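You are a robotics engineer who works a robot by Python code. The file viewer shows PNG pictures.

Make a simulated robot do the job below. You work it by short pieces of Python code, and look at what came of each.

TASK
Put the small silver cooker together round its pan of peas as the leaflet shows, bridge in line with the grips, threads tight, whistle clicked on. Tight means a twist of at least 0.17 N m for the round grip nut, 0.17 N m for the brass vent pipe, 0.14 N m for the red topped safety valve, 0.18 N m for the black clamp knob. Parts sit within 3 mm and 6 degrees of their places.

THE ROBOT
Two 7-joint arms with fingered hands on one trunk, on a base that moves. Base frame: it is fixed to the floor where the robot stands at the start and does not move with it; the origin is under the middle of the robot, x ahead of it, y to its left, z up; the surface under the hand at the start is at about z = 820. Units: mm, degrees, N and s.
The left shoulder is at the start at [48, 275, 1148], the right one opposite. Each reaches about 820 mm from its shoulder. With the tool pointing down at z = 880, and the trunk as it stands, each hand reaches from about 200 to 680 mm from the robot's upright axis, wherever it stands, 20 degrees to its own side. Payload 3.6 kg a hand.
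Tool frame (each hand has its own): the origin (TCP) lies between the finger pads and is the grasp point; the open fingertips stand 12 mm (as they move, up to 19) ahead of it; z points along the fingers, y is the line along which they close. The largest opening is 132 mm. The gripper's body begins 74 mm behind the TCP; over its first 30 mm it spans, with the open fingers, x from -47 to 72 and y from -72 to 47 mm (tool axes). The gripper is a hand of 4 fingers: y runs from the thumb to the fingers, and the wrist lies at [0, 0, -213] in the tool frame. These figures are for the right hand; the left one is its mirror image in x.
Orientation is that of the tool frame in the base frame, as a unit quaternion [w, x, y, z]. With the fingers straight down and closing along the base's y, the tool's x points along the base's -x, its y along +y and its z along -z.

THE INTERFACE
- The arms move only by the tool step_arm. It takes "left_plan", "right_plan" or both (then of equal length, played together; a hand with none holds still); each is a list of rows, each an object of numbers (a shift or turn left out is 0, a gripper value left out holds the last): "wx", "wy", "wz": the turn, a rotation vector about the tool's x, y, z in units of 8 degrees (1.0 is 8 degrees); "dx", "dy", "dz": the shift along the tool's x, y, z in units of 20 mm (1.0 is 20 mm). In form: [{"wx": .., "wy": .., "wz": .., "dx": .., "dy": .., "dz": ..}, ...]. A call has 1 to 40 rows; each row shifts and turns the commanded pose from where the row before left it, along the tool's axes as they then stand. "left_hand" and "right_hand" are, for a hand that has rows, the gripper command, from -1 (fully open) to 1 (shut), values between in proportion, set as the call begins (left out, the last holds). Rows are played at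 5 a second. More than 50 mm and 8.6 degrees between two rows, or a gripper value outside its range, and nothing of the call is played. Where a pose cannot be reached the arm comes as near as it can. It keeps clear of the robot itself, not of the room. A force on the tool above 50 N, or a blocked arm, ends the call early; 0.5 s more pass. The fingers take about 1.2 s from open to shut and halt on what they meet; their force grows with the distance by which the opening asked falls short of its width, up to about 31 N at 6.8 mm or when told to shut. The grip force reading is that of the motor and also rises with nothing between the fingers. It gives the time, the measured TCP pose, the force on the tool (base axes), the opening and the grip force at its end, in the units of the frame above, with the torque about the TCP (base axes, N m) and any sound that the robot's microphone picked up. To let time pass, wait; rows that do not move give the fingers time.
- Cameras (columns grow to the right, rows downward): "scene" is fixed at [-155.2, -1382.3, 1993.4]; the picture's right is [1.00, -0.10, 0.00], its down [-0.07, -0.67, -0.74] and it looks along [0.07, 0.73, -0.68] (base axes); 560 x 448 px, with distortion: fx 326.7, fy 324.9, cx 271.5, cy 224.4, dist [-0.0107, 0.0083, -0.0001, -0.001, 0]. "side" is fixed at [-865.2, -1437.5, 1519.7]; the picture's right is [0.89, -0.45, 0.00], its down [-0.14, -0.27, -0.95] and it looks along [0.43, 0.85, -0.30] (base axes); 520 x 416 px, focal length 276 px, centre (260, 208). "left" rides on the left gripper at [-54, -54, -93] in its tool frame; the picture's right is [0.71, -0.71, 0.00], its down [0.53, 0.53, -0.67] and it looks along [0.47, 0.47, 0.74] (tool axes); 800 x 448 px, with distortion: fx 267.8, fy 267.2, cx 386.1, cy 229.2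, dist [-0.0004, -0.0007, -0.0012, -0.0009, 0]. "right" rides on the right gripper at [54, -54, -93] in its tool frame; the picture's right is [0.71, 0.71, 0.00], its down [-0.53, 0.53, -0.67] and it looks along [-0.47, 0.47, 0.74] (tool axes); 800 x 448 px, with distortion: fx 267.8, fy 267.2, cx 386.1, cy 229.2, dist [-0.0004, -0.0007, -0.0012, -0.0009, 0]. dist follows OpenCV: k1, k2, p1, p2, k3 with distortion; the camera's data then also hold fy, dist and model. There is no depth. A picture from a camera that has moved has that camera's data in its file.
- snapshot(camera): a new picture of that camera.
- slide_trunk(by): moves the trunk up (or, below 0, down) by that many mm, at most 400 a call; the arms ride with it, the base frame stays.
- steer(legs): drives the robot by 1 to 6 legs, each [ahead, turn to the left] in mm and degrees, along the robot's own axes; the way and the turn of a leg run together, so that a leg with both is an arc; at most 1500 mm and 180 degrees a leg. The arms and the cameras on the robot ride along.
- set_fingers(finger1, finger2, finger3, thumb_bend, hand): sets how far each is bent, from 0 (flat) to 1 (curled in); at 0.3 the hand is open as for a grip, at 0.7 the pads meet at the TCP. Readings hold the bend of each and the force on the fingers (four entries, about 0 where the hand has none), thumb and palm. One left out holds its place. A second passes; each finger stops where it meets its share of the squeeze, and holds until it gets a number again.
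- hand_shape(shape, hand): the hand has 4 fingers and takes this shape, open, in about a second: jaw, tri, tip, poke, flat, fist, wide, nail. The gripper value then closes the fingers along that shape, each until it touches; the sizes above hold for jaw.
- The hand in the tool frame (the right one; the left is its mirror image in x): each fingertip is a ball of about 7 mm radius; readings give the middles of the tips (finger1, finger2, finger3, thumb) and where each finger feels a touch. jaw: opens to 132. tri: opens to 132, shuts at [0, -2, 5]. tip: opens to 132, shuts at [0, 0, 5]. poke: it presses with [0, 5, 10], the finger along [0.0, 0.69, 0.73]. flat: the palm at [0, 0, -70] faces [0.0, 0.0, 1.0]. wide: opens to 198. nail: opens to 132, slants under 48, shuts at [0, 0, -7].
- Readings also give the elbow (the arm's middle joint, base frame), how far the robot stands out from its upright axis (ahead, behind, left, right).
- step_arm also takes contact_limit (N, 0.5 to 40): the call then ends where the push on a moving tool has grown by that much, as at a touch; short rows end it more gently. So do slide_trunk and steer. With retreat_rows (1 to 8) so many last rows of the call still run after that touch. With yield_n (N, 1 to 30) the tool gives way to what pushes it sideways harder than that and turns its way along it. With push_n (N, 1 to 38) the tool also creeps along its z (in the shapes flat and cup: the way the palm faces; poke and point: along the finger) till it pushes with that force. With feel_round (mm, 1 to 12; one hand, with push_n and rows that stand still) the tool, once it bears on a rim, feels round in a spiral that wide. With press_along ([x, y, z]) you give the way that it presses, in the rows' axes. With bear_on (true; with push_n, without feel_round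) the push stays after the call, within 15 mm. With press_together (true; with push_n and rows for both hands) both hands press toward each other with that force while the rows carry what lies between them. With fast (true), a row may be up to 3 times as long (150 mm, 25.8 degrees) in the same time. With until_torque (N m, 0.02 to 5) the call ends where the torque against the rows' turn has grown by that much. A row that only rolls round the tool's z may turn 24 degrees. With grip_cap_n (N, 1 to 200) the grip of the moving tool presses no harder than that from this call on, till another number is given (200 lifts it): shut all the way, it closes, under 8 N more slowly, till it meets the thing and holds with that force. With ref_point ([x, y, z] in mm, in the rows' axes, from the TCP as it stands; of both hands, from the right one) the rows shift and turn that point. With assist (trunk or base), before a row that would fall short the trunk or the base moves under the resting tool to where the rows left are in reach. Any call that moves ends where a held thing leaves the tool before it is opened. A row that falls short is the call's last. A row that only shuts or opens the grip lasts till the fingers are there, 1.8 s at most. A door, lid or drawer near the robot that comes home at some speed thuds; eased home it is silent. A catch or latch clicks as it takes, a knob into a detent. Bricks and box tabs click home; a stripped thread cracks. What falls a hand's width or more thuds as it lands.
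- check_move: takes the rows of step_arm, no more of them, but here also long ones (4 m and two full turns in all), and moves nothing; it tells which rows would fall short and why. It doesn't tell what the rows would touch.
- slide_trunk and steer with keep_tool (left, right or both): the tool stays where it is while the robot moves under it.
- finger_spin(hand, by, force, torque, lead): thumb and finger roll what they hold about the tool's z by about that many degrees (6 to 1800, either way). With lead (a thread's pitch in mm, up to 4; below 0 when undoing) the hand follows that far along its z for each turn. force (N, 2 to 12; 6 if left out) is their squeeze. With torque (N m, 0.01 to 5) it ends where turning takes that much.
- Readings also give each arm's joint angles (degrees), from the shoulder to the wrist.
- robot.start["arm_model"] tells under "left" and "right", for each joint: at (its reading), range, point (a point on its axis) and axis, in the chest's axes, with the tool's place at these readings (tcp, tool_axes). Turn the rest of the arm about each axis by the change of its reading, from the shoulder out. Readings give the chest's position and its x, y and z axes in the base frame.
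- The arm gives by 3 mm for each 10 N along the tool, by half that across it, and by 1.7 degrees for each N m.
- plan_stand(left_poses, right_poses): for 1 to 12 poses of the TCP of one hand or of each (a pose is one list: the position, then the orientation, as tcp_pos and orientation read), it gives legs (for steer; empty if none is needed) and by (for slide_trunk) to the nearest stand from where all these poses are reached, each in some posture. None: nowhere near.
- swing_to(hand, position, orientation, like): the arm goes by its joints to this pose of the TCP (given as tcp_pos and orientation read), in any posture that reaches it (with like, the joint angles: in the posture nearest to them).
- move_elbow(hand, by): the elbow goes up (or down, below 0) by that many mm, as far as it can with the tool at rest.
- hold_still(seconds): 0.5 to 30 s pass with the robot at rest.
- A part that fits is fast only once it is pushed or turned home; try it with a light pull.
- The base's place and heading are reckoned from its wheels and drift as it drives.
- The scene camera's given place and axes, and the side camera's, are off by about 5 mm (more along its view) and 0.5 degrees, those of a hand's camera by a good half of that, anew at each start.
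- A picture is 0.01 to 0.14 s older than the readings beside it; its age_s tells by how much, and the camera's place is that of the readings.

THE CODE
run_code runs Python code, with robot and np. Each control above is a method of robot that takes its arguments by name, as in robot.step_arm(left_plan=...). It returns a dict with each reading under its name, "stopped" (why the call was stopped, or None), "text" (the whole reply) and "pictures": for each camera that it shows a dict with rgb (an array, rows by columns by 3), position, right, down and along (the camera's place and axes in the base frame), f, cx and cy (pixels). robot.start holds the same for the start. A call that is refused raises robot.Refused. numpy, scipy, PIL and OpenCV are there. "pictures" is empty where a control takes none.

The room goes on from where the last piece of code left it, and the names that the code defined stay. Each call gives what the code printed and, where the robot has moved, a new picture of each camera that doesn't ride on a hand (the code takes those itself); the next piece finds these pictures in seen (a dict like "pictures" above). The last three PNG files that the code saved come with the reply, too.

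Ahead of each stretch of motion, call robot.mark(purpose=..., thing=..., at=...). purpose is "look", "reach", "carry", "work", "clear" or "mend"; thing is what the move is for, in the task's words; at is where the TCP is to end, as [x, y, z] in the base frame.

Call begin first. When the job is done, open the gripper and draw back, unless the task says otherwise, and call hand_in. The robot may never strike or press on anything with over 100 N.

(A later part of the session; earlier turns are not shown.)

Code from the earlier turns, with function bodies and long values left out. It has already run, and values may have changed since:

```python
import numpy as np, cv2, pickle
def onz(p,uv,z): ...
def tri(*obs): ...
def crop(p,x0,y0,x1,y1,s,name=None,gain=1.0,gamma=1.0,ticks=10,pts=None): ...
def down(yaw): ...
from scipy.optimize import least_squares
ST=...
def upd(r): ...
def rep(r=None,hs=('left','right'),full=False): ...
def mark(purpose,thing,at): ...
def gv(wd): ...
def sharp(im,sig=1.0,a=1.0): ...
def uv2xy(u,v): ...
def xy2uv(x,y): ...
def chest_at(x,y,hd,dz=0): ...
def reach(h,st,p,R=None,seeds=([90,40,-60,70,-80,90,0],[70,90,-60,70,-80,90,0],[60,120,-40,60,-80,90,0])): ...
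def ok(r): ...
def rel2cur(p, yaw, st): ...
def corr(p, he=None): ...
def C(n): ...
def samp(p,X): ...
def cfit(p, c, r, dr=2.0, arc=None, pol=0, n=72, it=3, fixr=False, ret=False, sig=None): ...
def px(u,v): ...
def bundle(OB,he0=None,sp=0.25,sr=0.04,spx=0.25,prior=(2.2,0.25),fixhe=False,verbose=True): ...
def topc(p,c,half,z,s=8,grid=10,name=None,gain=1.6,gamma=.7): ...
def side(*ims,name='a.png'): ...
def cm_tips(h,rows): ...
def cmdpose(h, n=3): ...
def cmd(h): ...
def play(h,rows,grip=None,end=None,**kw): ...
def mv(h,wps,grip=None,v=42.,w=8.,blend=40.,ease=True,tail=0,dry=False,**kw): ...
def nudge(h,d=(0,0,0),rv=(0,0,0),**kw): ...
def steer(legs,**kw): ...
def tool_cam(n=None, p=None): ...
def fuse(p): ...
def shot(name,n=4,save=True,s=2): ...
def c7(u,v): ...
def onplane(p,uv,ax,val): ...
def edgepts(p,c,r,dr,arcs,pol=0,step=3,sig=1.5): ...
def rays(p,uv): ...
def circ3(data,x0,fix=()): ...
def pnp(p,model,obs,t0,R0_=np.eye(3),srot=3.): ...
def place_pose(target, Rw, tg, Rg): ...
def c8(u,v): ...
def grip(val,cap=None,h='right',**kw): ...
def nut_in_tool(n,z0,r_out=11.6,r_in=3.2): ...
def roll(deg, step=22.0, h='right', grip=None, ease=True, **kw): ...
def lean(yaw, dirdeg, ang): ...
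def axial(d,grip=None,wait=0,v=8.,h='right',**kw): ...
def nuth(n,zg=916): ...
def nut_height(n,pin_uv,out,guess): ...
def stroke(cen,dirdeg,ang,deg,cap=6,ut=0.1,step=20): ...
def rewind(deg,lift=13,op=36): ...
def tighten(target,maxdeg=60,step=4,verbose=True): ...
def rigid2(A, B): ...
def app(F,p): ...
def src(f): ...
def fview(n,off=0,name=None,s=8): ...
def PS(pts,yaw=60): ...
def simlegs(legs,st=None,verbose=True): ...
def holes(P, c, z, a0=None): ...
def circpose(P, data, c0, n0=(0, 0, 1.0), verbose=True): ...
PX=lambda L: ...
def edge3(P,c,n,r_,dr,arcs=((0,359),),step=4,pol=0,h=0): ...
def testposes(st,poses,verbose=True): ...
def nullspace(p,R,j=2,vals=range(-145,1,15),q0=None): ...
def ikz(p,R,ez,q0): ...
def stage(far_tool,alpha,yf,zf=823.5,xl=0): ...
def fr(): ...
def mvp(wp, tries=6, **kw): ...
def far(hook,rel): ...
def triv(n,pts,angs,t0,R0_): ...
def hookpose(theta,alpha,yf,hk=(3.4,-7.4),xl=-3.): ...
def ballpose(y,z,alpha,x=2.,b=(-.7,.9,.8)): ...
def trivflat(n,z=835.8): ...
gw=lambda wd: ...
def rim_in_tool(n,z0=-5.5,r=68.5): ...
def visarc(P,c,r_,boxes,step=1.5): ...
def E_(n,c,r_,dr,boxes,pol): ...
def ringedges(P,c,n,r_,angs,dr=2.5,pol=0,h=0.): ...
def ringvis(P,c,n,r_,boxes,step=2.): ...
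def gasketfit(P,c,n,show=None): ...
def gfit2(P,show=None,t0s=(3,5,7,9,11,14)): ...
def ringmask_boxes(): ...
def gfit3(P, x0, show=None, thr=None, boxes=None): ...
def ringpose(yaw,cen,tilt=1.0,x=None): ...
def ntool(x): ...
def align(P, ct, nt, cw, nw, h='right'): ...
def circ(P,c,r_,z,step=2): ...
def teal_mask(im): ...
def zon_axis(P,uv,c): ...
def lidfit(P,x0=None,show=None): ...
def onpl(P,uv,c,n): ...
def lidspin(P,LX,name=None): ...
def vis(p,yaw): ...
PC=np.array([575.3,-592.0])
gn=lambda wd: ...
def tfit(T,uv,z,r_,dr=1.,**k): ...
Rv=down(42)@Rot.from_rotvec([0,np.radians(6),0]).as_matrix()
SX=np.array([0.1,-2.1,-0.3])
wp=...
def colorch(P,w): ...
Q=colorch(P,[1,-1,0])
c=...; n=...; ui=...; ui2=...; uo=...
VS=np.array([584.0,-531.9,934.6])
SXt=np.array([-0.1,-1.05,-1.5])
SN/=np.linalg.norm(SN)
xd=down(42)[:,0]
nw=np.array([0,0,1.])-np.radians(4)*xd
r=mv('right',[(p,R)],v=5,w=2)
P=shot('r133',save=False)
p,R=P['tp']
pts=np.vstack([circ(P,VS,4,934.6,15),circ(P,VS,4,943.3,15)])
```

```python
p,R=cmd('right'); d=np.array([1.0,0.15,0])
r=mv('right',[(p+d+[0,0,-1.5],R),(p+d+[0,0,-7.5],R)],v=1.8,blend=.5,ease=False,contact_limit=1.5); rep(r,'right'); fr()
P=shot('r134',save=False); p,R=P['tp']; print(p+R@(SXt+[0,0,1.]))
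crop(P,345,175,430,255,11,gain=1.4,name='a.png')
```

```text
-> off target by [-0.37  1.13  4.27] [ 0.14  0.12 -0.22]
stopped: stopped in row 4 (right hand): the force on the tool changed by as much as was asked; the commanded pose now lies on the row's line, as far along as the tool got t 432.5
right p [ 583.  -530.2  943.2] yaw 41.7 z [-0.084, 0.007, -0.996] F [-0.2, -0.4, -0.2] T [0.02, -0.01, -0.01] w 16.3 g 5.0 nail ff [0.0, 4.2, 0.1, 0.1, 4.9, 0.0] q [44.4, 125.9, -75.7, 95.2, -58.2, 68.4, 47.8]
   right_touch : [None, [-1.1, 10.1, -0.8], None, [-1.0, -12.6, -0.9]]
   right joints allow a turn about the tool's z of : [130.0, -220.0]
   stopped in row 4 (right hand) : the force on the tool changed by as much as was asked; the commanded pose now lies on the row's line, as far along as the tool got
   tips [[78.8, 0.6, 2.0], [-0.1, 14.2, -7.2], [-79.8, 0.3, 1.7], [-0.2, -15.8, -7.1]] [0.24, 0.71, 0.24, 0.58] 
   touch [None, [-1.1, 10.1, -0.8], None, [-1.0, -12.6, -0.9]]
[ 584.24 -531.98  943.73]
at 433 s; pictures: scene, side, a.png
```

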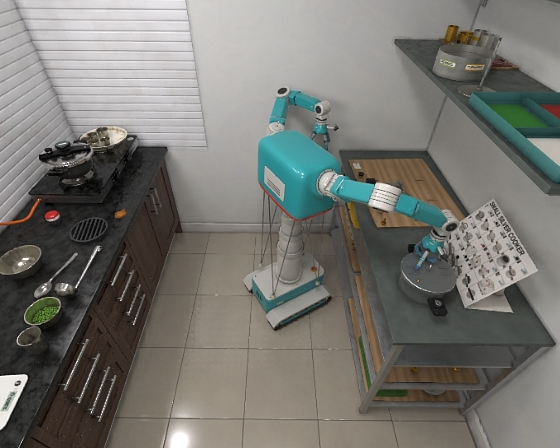

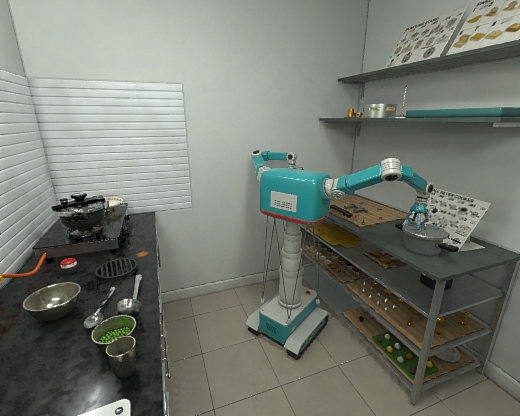

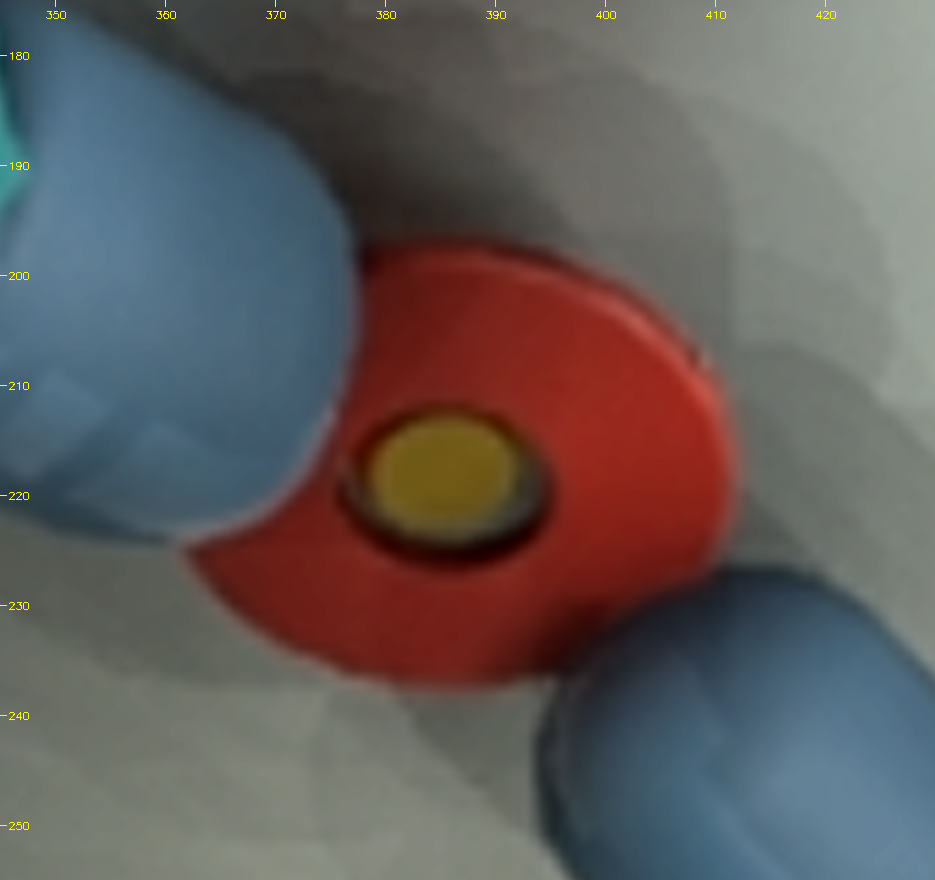

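```python
p,R=cmd('right'); print(p); d=np.array([0.35,-0.3,0])
r=mv('right',[(p+d+[0,0,-.5],R),(p+d+[0,0,-4.6],R)],v=1.5,blend=.3,ease=False,contact_limit=2.5); rep(r,'right'); fr()
P=shot('r135',save=False); p,R=P['tp']; print(p+R@(SXt+[0,0,1.]))
crop(P,345,175,430,255,11,gain=1.4,name='a.png')
```

```text
[ 583.21 -531.33  943.71]
   -> off target by [-0.46  0.03 -0.31] [ 0.14  0.08 -0.04]
stopped: None t 433.6
right p [ 583.1 -531.6  938.8] yaw 41.9 z [-0.084, 0.006, -0.996] F [1.3, 0.4, -0.1] T [0.03, 0.01, 0.0] w 16.5 g 5.2 nail ff [0.0, 4.3, 0.1, 0.0, 4.9, 0.0] q [44.1, 125.5, -76.0, 95.3, -58.2, 67.6, 47.8]
   right_touch : [None, [-0.8, 10.6, -1.0], None, [-0.5, -13.0, -1.0]]
   right joints allow a turn about the tool's z of : [130.0, -220.0]
   tips [[78.8, 0.6, 2.0], [-0.1, 14.2, -7.2], [-79.8, 0.3, 1.7], [-0.2, -15.8, -7.1]] [0.24, 0.71, 0.24, 0.58] 
   touch [None, [-0.8, 10.6, -1.0], None, [-0.5, -13.0, -1.0]]
[ 583.89 -532.32  939.74]
at 434 s; pictures: scene, side, a.png
```

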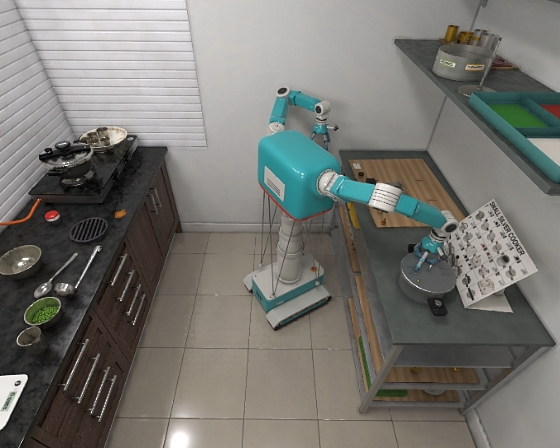

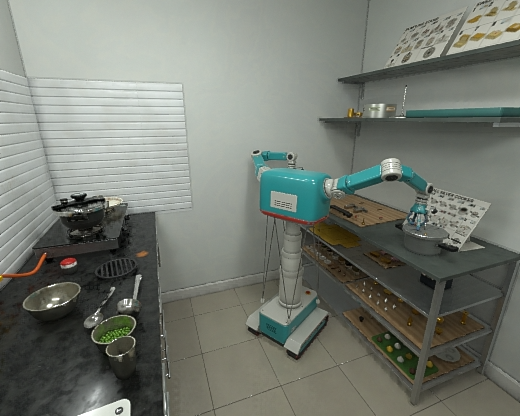

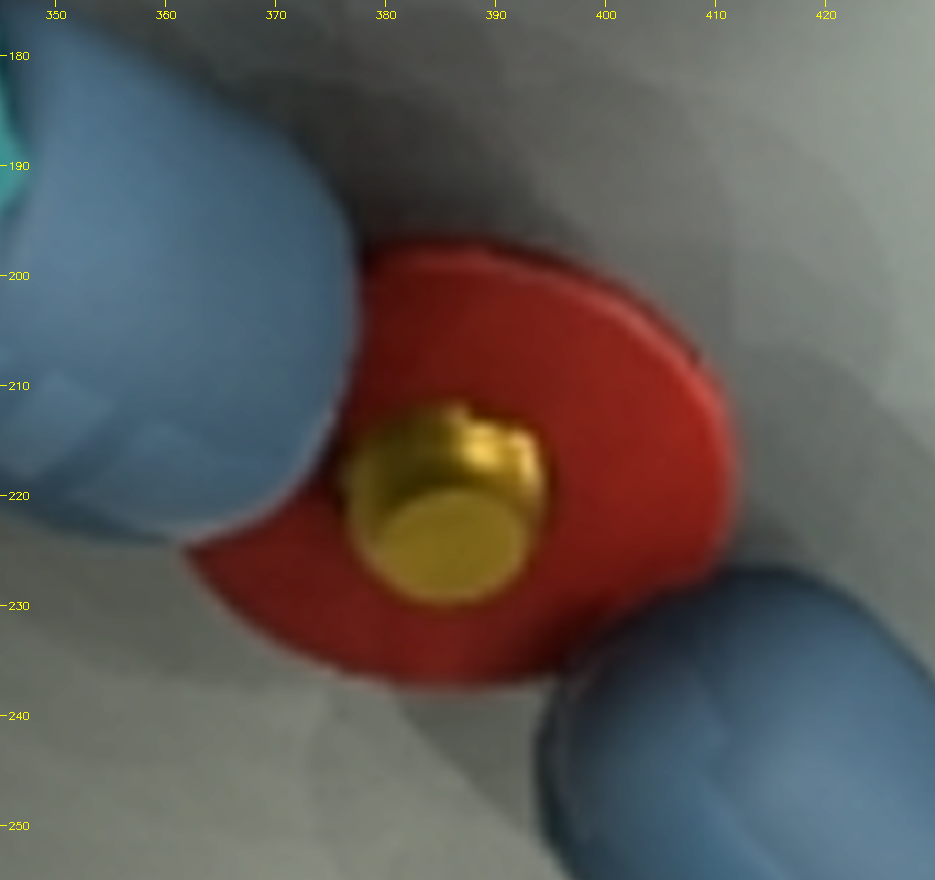

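```python
mark('clear','red seal washer',[584,-500,1000])
p,R=cmd('right')
r=play('right',[dict(dx=0.)]*2,gv(36),(p,R)); rep(r,'right')
r=mv('right',[(p+[0,0,30],R),(np.array([584,-515,1005.]),down(45))],v=26,blend=15); rep(r,'right')
P=shot('r136',save=False); crop(P,350,100,430,180,10,gain=1.3,name='a.png',pts=circ(P,VS,11.65,936.3,15))
a_=crop(C('r119'),645,125,735,195,10,gain=1.6); b_=crop(C('r106'),490,175,545,230,12.7,gain=1.5); side(a_,b_,name='b.png')
```

```text
stopped: None t 435.1
right p [ 583.  -531.6  939. ] yaw 41.7 z [-0.085, 0.004, -0.996] F [-0.1, 0.3, 0.4] T [0.02, -0.02, 0.01] w 35.6 g 0.0 nail ff [0.0, 0.0, 0.1, 0.1, 0.0, 0.1] q [44.1, 125.6, -76.0, 95.3, -58.2, 67.6, 47.8]
   left_mean force : [0.07, -0.04, -0.03]
   right_mean force : [-0.18, -0.1, -0.08]
   right joints allow a turn about the tool's z of : [130.0, -220.0]
   -> off target by [ 0.  -1.   1.1] [-0.11 -0.04 -0.08]
stopped: None t 437.1
right p [ 584.  -516.  1006.1] yaw 44.9 z [0.001, -0.002, -1.0] F [-0.2, 0.0, 0.0] T [0.01, -0.03, -0.01] w 35.9 g 0.1 nail ff [0.0, 0.0, 0.1, 0.0, 0.0, 0.1] q [46.7, 132.9, -69.7, 99.3, -57.1, 71.6, 46.7]
   right joints allow a turn about the tool's z of : [150.0, -220.0]
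at 437 s; pictures: scene, side, a.png, b.png
```

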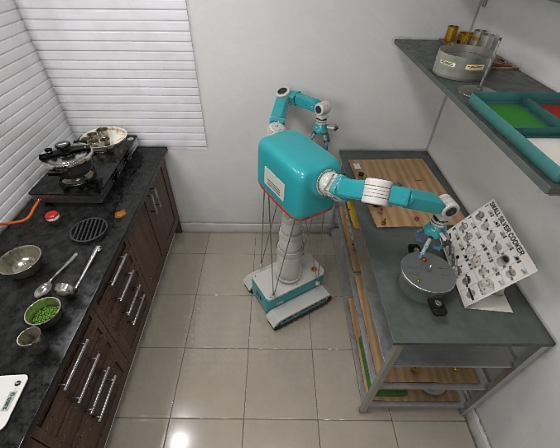

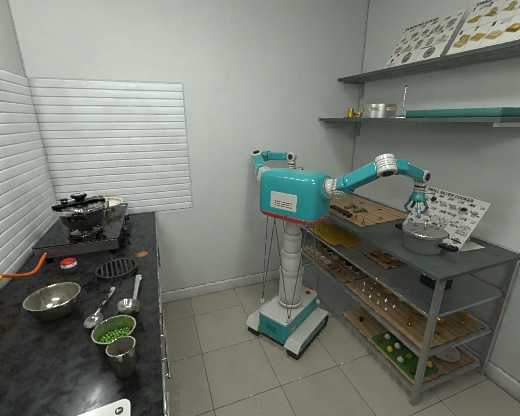

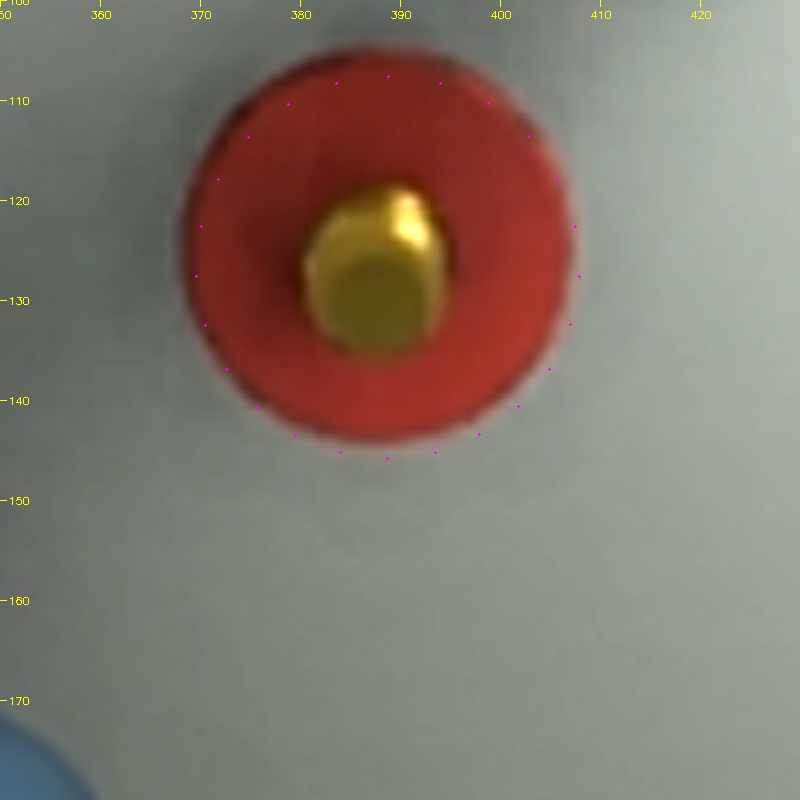

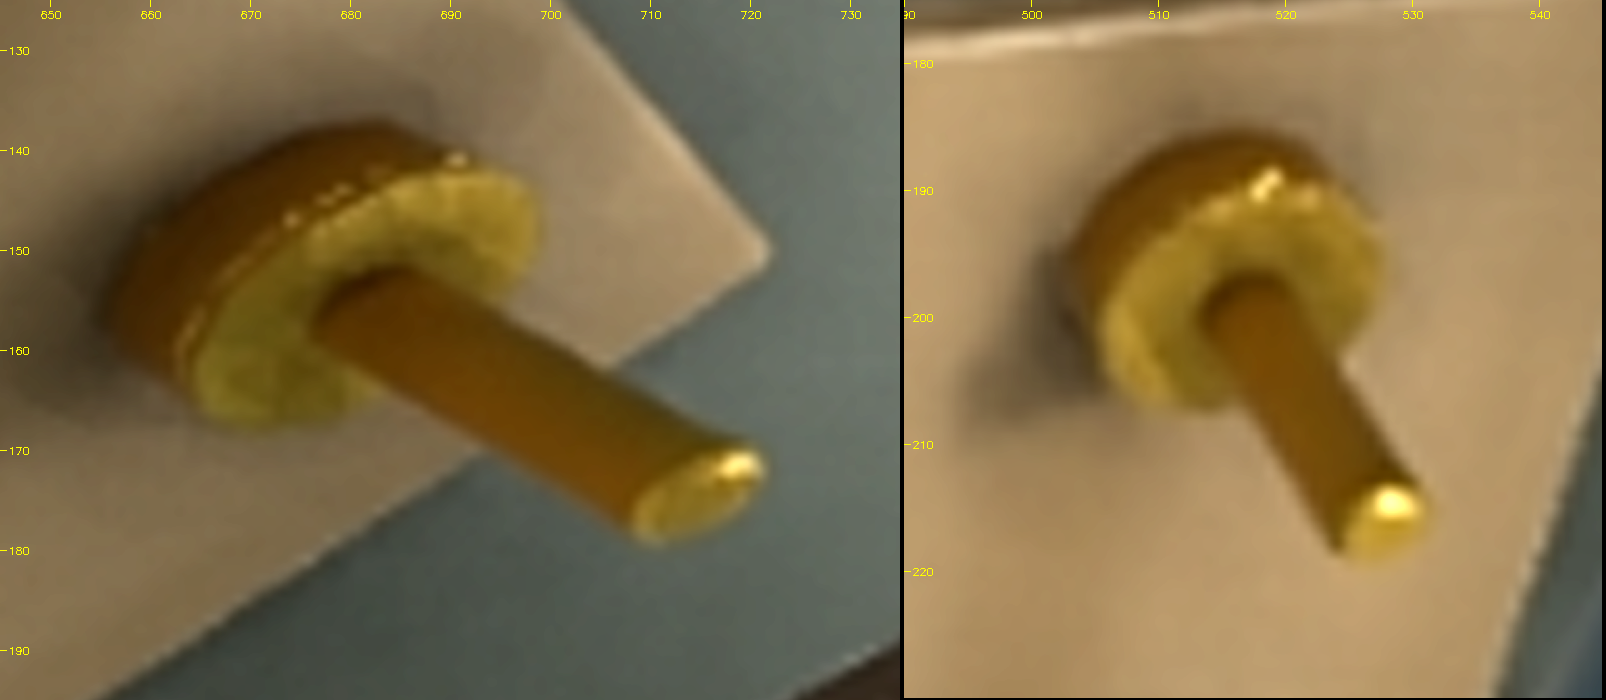

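```python
a,b=C('r119'),C('r106')
print('collar top',tri((a,(681,155.3)),(b,(516.7,198.6))),'stem top',tri((a,(714.8,174.8)),(b,(527.8,216.2))))
X,_=tri((a,(681,155.3)),(b,(516.7,198.6))); print(cfit(a,X,12,dr=2.5,arc=np.arange(90,270,6.)),cfit(b,X,12,dr=2.5,arc=np.arange(0,200,6.)))
print('valve top',tri((a,px(1007,96)),(b,px(710,463)),(C('r107'),px(905,103))))
side(crop(C('r119'),465,10,535,80,9,gain=1.6),crop(C('r107'),415,10,490,90,8,gain=1.6),crop(C('r106'),340,213,370,245,18,gain=1.5),name='a.png')
```

```text
collar top (array([ 559.3 , -189.37,  838.55]), [0.29, 0.29]) stem top (array([ 559.05, -189.41,  869.7 ]), [0.23, 0.23])
{'c': array([ 559.43, -189.44,  838.55]), 'r': 11.923378418985427, 'med': 0.19401813616781638, 'n': 25, 'uv': array([681.1 , 155.51])} {'c': array([ 559.28, -188.3 ,  838.55]), 'r': 11.6759155876165, 'med': 0.10783041775360402, 'n': 29, 'uv': array([516.4 , 199.19])}
valve top (array([ 747.6 , -177.78,  841.87]), [0.41, 0.49, 0.78])
at 437 s; pictures: a.png
```

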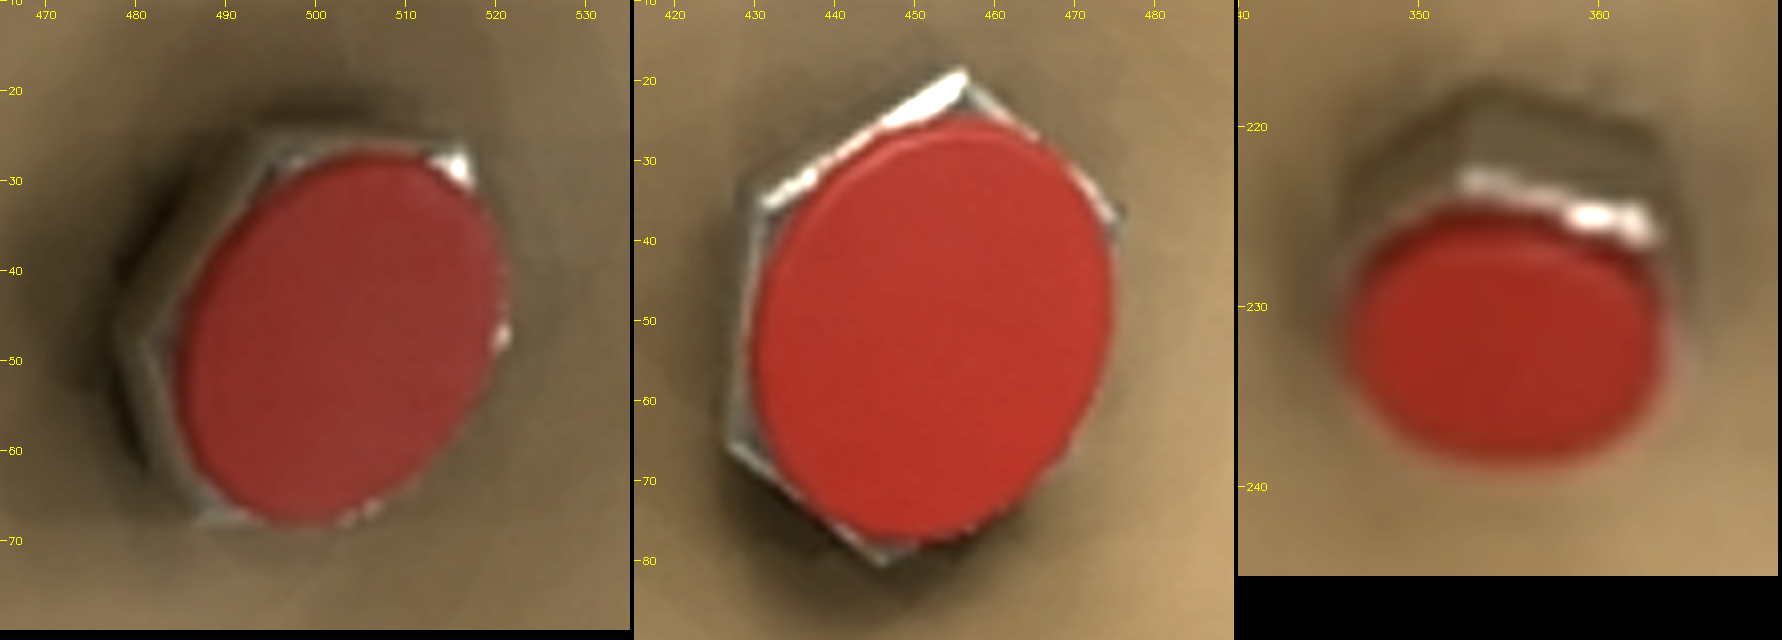

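```python
VP=np.array([559.0,-186.0,838.6])
mark('reach','brass vent pipe',[559,-186,851])
r=upd(robot.hand_shape(shape='jaw',hand='right'))
wp=[(np.array([570,-330,990.]),down(100)),(np.array([559,-190,930.]),down(145)),(np.array([559,-186,895.]),down(150))]
mv('right',wp,dry=True)
r=mv('right',wp,grip=gv(40),w=8.4); rep(r,'right')
P=shot('r137')
```

```text
15 rows every row is in reach
right fingertips at the last pose, as now bent (base frame): [[623.0, -223.0, 890.0], [524.0, -248.0, 889.0], [495.0, -149.0, 890.0], [595.0, -125.0, 889.0]]
   -> off target by [ 0.   0.  -1.8] [-0.14 -0.08 -0.16]
stopped: None t 441.3
right p [ 559.  -186.   893.2] yaw 149.8 z [0.001, -0.002, -1.0] F [0.1, 0.2, -0.6] T [0.02, 0.0, 0.0] w 40.0 g 0.1 jaw ff [0.1, 0.1, 0.1, 0.0, 0.0, 0.0] q [53.0, 88.3, -55.0, 131.9, -91.2, 81.6, 20.7]
   right joints allow a turn about the tool's z of : [150.0, -190.0]
at 441 s; pictures: scene, side, r137.png
```

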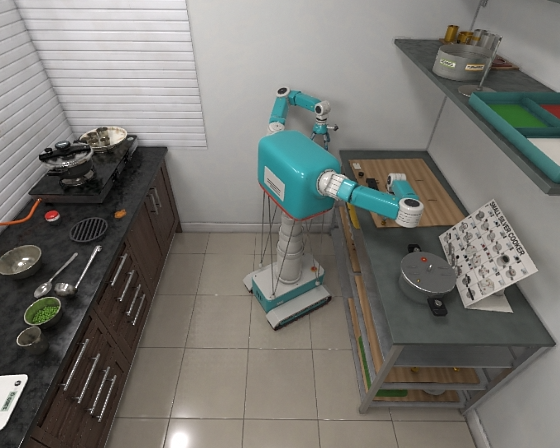

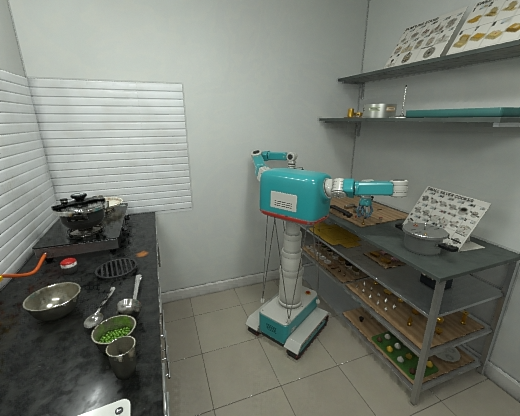

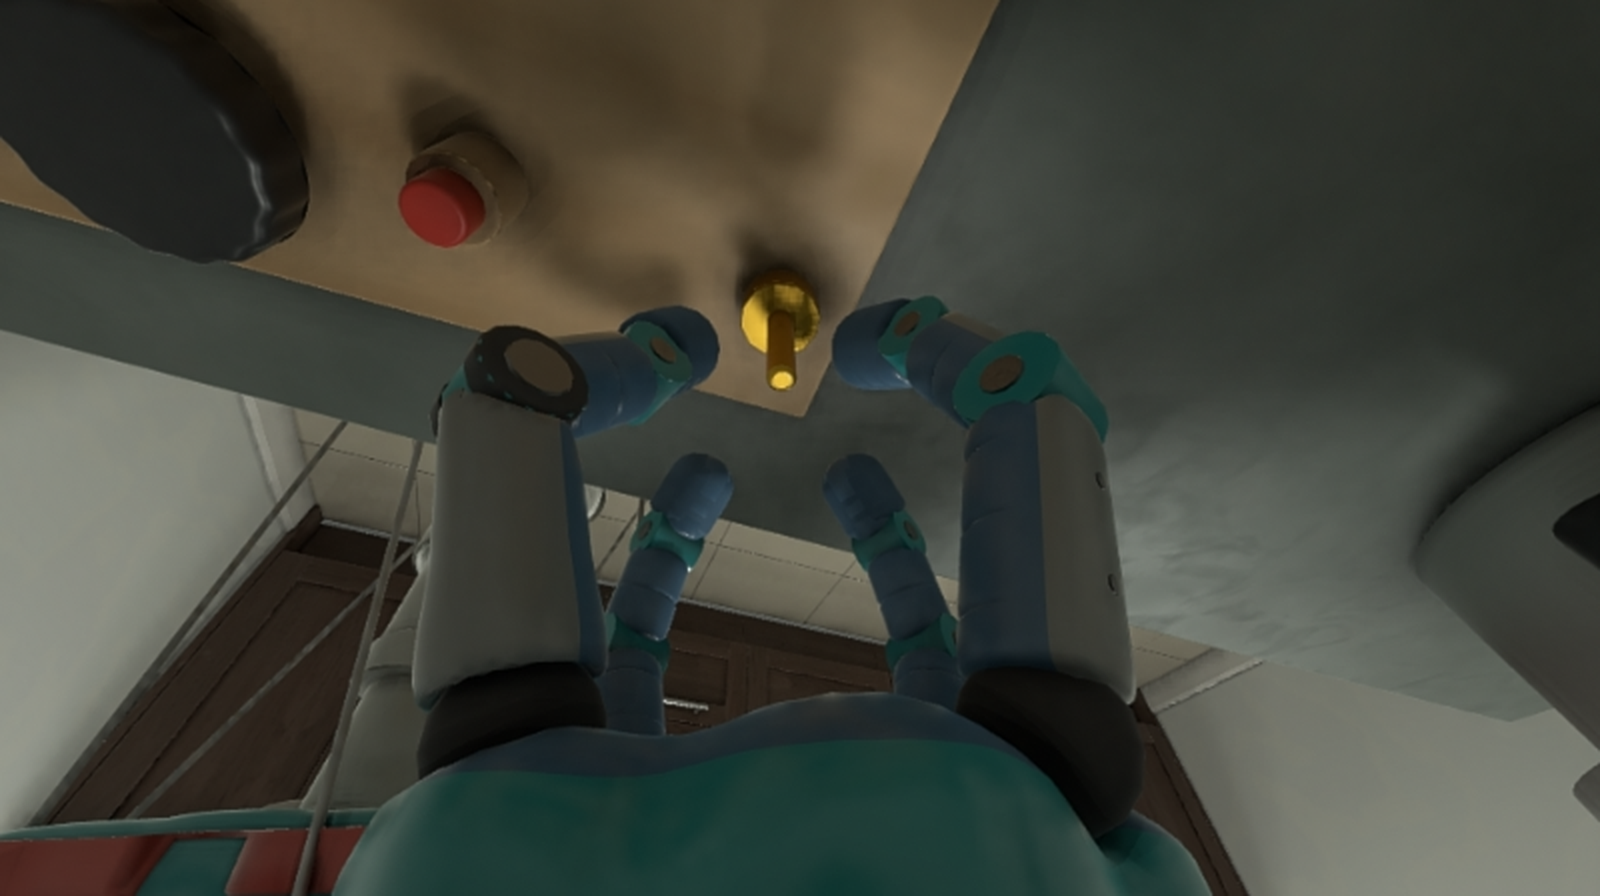

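```python
P=C('r137'); c0=onz(P,px(780.5,318),838.6); f=cfit(P,c0,12,dr=2,arc=np.r_[np.arange(75,170,6.),np.arange(220,315,6.)]); print(f)
print(onz(P,px(781.5,378),869.7),zon_axis(P,px(781.5,378),f['c']))
VP=f['c']; p,R=cmd('right'); off=p-P['tp'][0]; print(off)
t=np.r_[VP[:2],851.5]
r=mv('right',[(t+[0,0,25],R),(t,R)],grip=gv(22),v=14,blend=8); rep(r,'right')
r=grip(1,16); fr()
P=shot('r138',save=False); crop(P,335,150,445,280,8,name='a.png',gain=1.5)
```

```text
{'c': array([ 559.08, -186.32,  838.6 ]), 'r': 10.778241948271424, 'med': 0.15745642987890562, 'n': 31, 'uv': array([388.22, 160.75])}
[ 559.7  -187.17  869.7 ] (np.float64(869.1), np.float64(1.9))
[0.47 0.09 1.95]
   -> off target by [-0.28  1.52  1.2 ] [-0.03 -0.11 -0.38]
stopped: None t 442.7
right p [ 558.8 -184.8  852.7] yaw 149.6 z [0.002, -0.001, -1.0] F [0.1, 1.3, 3.0] T [-0.01, -0.02, -0.03] w 21.0 g 0.1 jaw ff [1.4, 1.4, 0.1, 0.0, 0.0, 0.0] q [48.7, 85.0, -57.8, 130.4, -98.2, 78.4, 21.4]
   right_touch : [[13.1, -1.3, 10.9], [0.4, 11.8, 10.7], None, None]
   right joints allow a turn about the tool's z of : [150.0, -190.0]
stopped: None t 444.0
right p [ 559.9 -184.7  854.7] yaw 149.6 z [0.004, 0.001, -1.0] F [-0.2, 0.6, 6.5] T [0.02, 0.06, -0.02] w 5.5 g 8.1 jaw ff [8.5, 3.9, 8.4, 0.0, 5.3, 0.0] q [48.9, 85.1, -57.7, 130.4, -98.0, 78.5, 21.4]
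   left_mean force : [-0.15, -0.14, -0.26]
   right_mean force : [1.17, -0.39, 5.67]
   right_touch : [[6.0, 0.5, 7.1], [0.1, 6.3, 4.4], [-10.2, 3.4, 12.7], [0.2, -2.8, 5.6]]
   right joints allow a turn about the tool's z of : [150.0, -190.0]
   tips [[9.6, 0.0, 4.5], [0.1, 11.2, 4.0], [-12.4, 0.1, 6.3], [-0.2, -5.9, 6.0]]
   tips [[9.6, 0.0, 4.5], [0.1, 11.2, 4.0], [-12.4, 0.1, 6.3], [-0.2, -5.9, 6.0]] [0.69, 0.68, 0.67, 0.69] 
   touch [[6.0, 0.5, 7.1], [0.1, 6.3, 4.4], [-10.2, 3.4, 12.7], [0.2, -2.8, 5.6]]
at 444 s; pictures: scene, side, a.png
```

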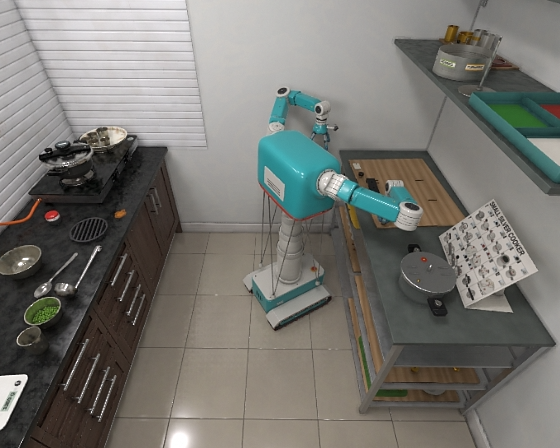

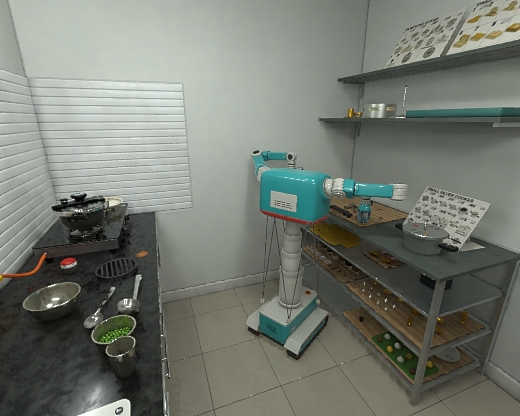

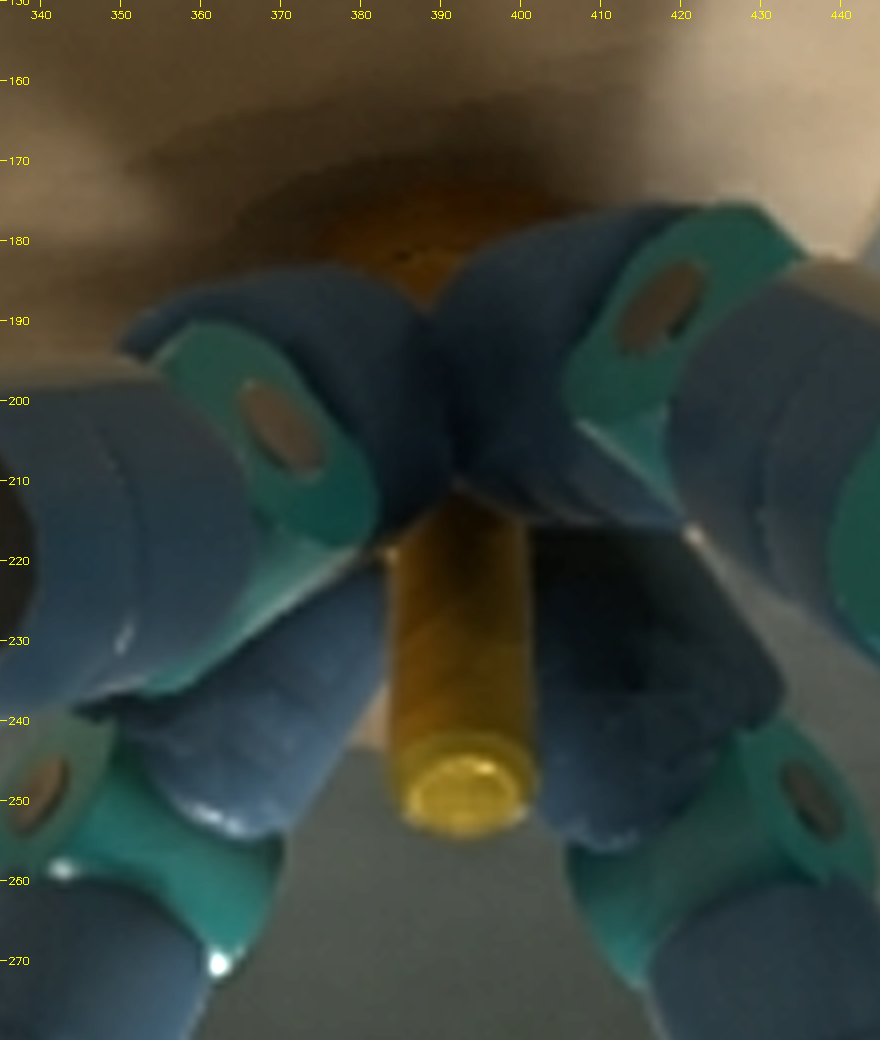

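```python
mark('mend','brass vent pipe',[559,-187,856])
P=C('r138'); print(P['tp'][0], cmd('right')[0])
for z in (869.7,872.5): print(onz(P,(393,249),z))
p,R=cmd('right'); t=np.array([559.4,-186.9,856.0])
r=mv('right',[(t,R)],grip=gv(20),v=3,ease=False,tail=1); rep(r,'right'); fr()
P=shot('r139',save=False); crop(P,335,150,445,280,8,name='a.png',gain=1.5); print(P['tp'][0])
```

```text
[ 560.18 -185.08  853.69] [ 559.08 -186.32  851.5 ]
[ 557.48 -187.81  869.7 ]
[ 560.27 -186.98  872.5 ]
   -> off target by [-0.5 -0.1 -0.8] [-0.11  0.03 -0.13]
stopped: None t 445.1
right p [ 558.9 -187.   855.2] yaw 149.9 z [-0.001, -0.002, -1.0] F [-0.3, 0.6, 0.3] T [-0.02, -0.02, 0.0] w 20.1 g 0.0 jaw ff [0.1, 0.0, 0.1, 0.0, 0.0, 0.0] q [49.0, 85.4, -57.5, 130.5, -97.5, 78.7, 21.2]
   right joints allow a turn about the tool's z of : [150.0, -190.0]
   tips [[16.3, 0.3, 4.7], [-0.6, 17.0, 5.1], [-17.2, 0.5, 6.0], [0.5, -16.8, 5.1]] [0.64, 0.64, 0.63, 0.64] 
   touch [[6.0, 0.5, 7.1], [0.1, 6.3, 4.4], [-10.2, 3.4, 12.7], [0.2, -2.8, 5.6]]
[ 559.67 -186.47  854.96]
at 445 s; pictures: scene, side, a.png
```

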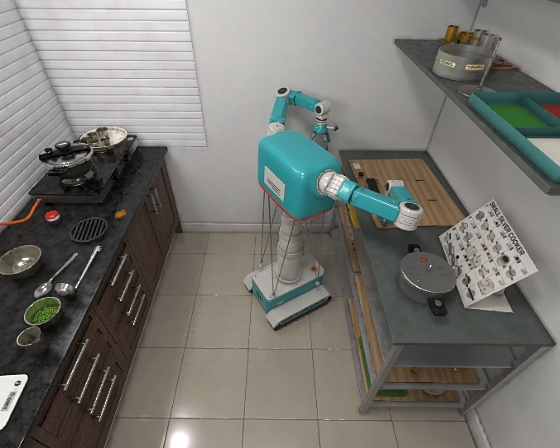

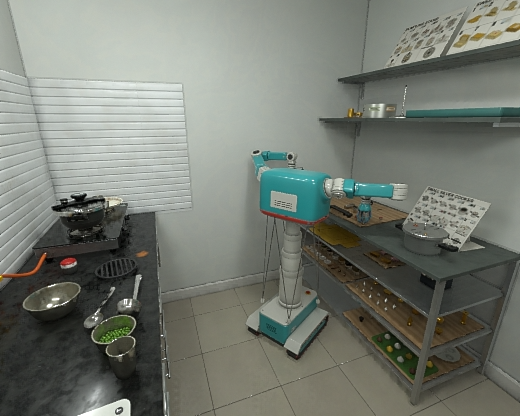

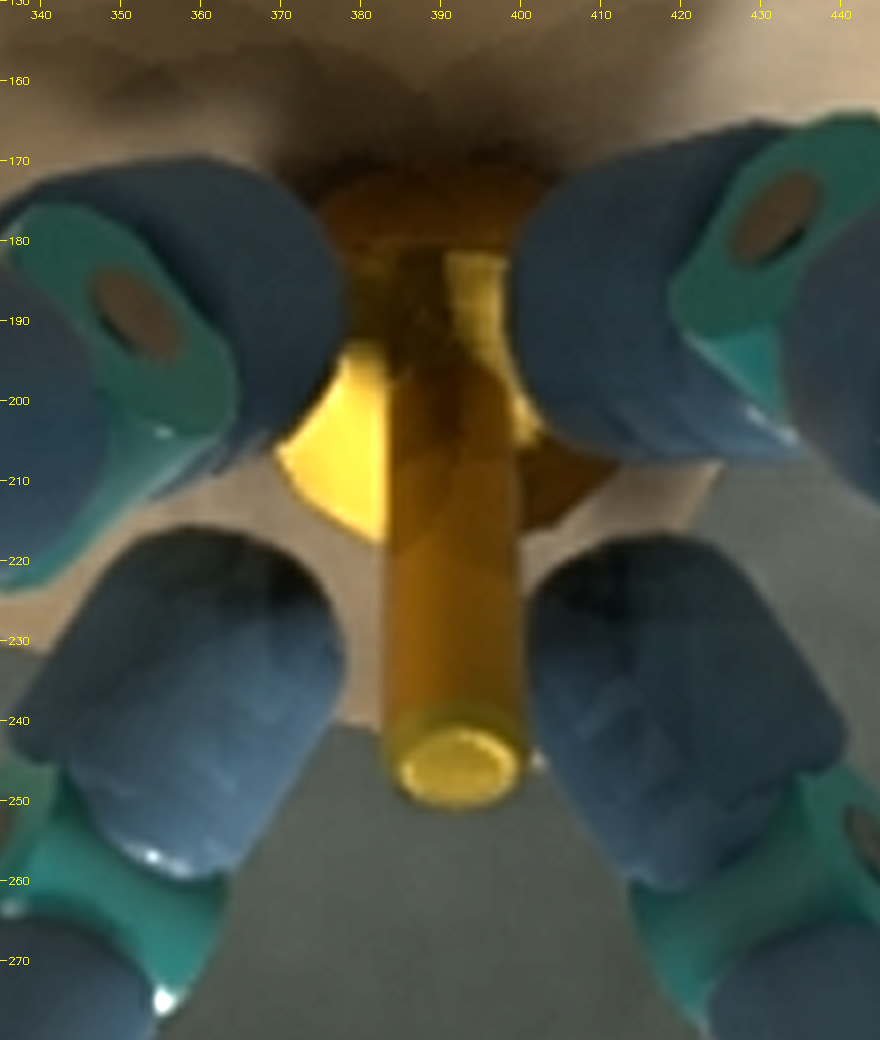

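```python
a,b=C('r137'),C('r139')
side(crop(a,360,125,420,205,11,gain=1.5),name='a.png')
print(tri((a,px(781.5,378.5)),(b,(392.3,245.8))))
for z in (839,840,841,842):
    f=cfit(a,np.r_[559.5,-186.8,z],10.8,dr=1.5,arc=np.r_[np.arange(100,170,6.),np.arange(220,290,6.)]); g=cfit(b,np.r_[559.5,-187.5,z],10.8,dr=1.5,arc=np.r_[np.arange(125,170,4.),np.arange(222,250,4.),np.arange(-5,30,4.)]); print(z,f['c'],round(f['r'],2),g['c'],round(g['r'],2))
```

```text
(array([ 563.85, -186.42,  876.24]), [0.45, 0.45])
839 [ 559.2  -186.29  839.  ] 10.69 [ 558.45 -188.51  839.  ] 11.59
840 [ 559.7  -186.15  840.  ] 10.62 [ 559.15 -188.31  840.  ] 11.48
841 [ 560.19 -186.03  841.  ] 10.56 [ 559.85 -188.1   841.  ] 11.38
842 [ 560.69 -185.88  842.  ] 10.48 [ 560.54 -187.89  842.  ] 11.27
at 445 s; pictures: a.png
```

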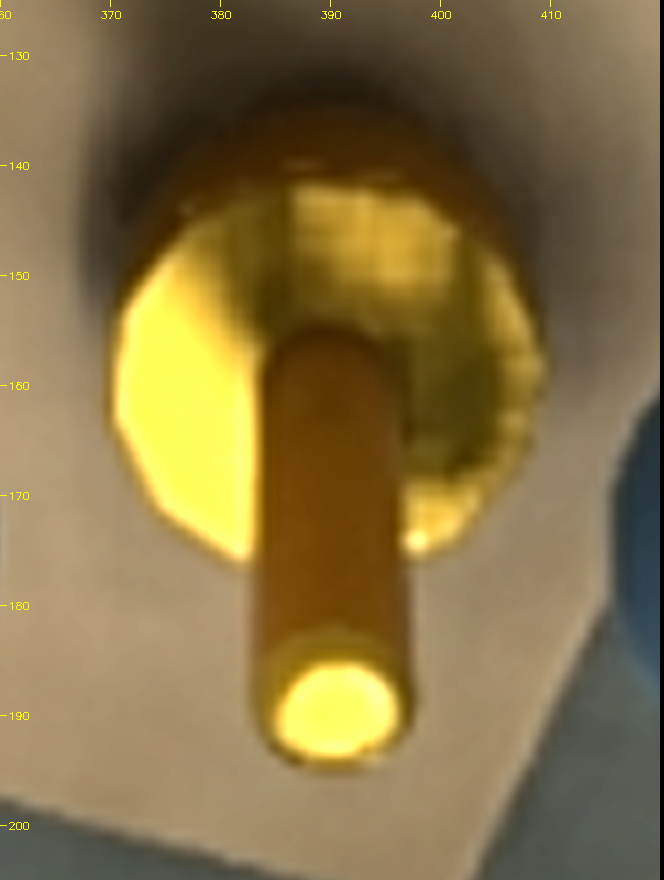

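```python
print(onz(b,(392.3,245.8),872.6))
p,R=cmd('right')
r=mv('right',[(p+[0.5,-1.4,0.8],R)],v=3,ease=False); r=grip(1,16); fr()
mark('carry','brass vent pipe',[584,-532,966])
r=axial(-20,v=8); rep(r,'right'); fr()
P=shot('r140',save=False); crop(P,335,150,445,280,8,name='a.png',gain=1.8)
```

```text
[ 560.4 -187.9  872.6]
   -> off target by [ 0.5  0.1 -1.8] [-0.11  0.03 -0.27]
stopped: None t 447.2
right p [ 560.4 -188.   854.7] yaw 149.7 z [-0.001, -0.002, -1.0] F [-0.6, 0.7, -0.3] T [0.01, 0.03, 0.01] w 4.6 g 16.4 jaw ff [13.9, 13.8, 15.6, 0.0, 14.9, 0.0] q [48.8, 85.8, -57.4, 130.4, -97.3, 78.5, 20.7]
   left_mean force : [0.14, 0.15, 0.03]
   right_mean force : [0.06, -0.23, 0.38]
   right_touch : [[1.9, -0.5, 5.1], [-0.3, 3.8, 5.4], [-4.9, 0.4, 5.2], [-0.8, -4.7, 3.8]]
   right joints allow a turn about the tool's z of : [150.0, -190.0]
   tips [[6.0, 0.0, 4.6], [0.2, 6.9, 4.9], [-8.6, 0.3, 5.6], [0.1, -7.7, 3.6]]
   tips [[6.0, 0.0, 4.6], [0.2, 6.9, 4.9], [-8.6, 0.3, 5.6], [0.1, -7.7, 3.6]] [0.71, 0.7, 0.69, 0.68] 
   touch [[1.9, -0.5, 5.1], [-0.3, 3.8, 5.4], [-4.9, 0.4, 5.2], [-0.8, -4.7, 3.8]]
stopped: None t 448.3
right p [ 560.  -187.6  875.5] yaw 149.9 z [0.002, -0.001, -1.0] F [-0.1, 0.0, -1.0] T [-0.01, -0.04, -0.02] w 4.7 g 16.3 jaw ff [13.5, 13.9, 15.6, 0.1, 15.2, 0.0] q [50.6, 87.4, -55.7, 131.3, -94.1, 80.1, 20.5]
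   right_touch : [[2.6, 0.3, 4.2], [-0.5, 3.4, 5.1], [-5.8, -0.7, 4.3], [-1.7, -4.8, 4.1]]
   right joints allow a turn about the tool's z of : [150.0, -190.0]
   tips [[6.2, -0.2, 4.2], [0.2, 6.9, 4.9], [-8.6, 0.3, 5.6], [0.1, -7.7, 3.6]] [0.71, 0.7, 0.69, 0.68] 
   touch [[2.6, 0.3, 4.2], [-0.5, 3.4, 5.1], [-5.8, -0.7, 4.3], [-1.7, -4.8, 4.1]]
at 448 s; pictures: scene, side, a.png
```

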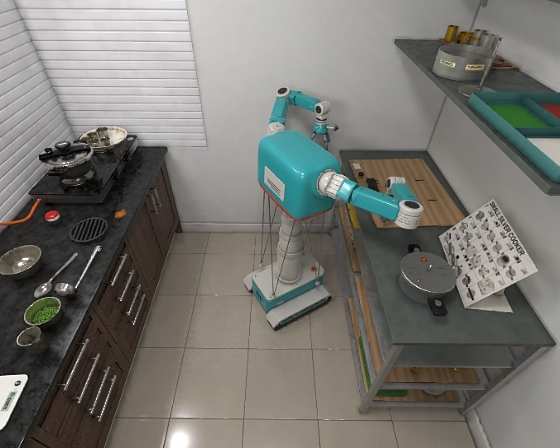

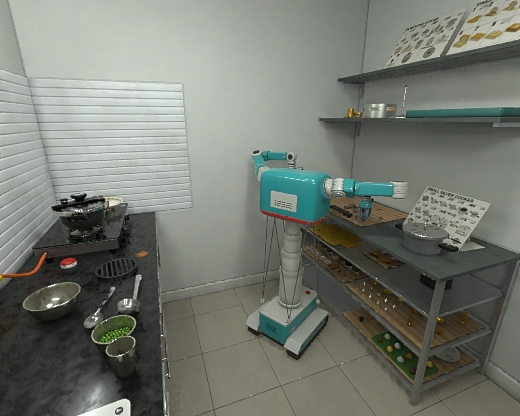

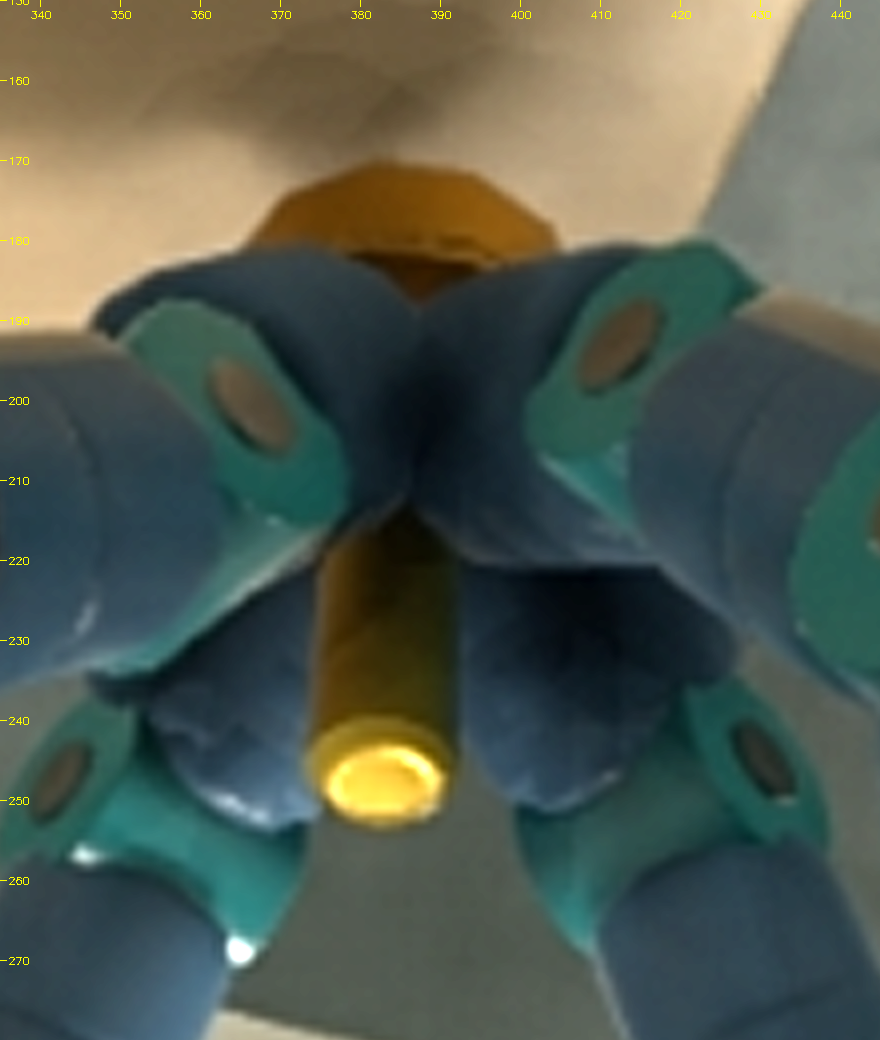

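```python
T=tool_cam('r140'); T9=tool_cam('r139')
print('top',onz(T,(382.7,247.7),-17.9))
# collar's bottom outline: the same points before (standing) and now
for z in (23,24,25):
    pts=[onz(T,uv,z) for uv in ((370.5,175.2),(383.3,170.1),(393.7,171.7),(403,177.3))]; pts=np.array(pts)[:,:2]
    s=least_squares(lambda c:np.linalg.norm(pts-c,axis=1)-11.7,[0,0]); s2=least_squares(lambda c:np.linalg.norm(pts-c[:2],axis=1)-c[2],[0,0,11]); print(z,s.x,s.fun,s2.x)
print(np.mean([t[:2] for t in ST['right_touch']],0))
VS=np.array([584.1,-532.2,934.6])
wp=[(np.array([562,-200,960.]),down(158)),(np.array([575,-400,1015.]),down(215)),(VS+[0,0,75],down(252)),(VS+[0,0,55],down(255))]
mv('right',wp,dry=True)
```

```text
top [ -1.99  -1.28 -17.9 ]
23 [-0.78 -1.05] [-0.07  0.13 -0.07 -0.01] [-0.56 -1.24 11.45]
24 [-1.17 -0.66] [-0.05  0.11 -0.09  0.01] [-1.04 -0.77 11.55]
25 [-1.56 -0.26] [-0.04  0.1  -0.1   0.03] [-1.51 -0.3  11.65]
[-1.35 -0.45]
16 rows every row is in reach
right fingertips at the last pose, as now bent (base frame): [[586.0, -526.0, 986.0], [591.0, -534.0, 985.0], [582.0, -541.0, 985.0], [577.0, -530.0, 986.0]]
at 448 s; pictures: scene, side
```

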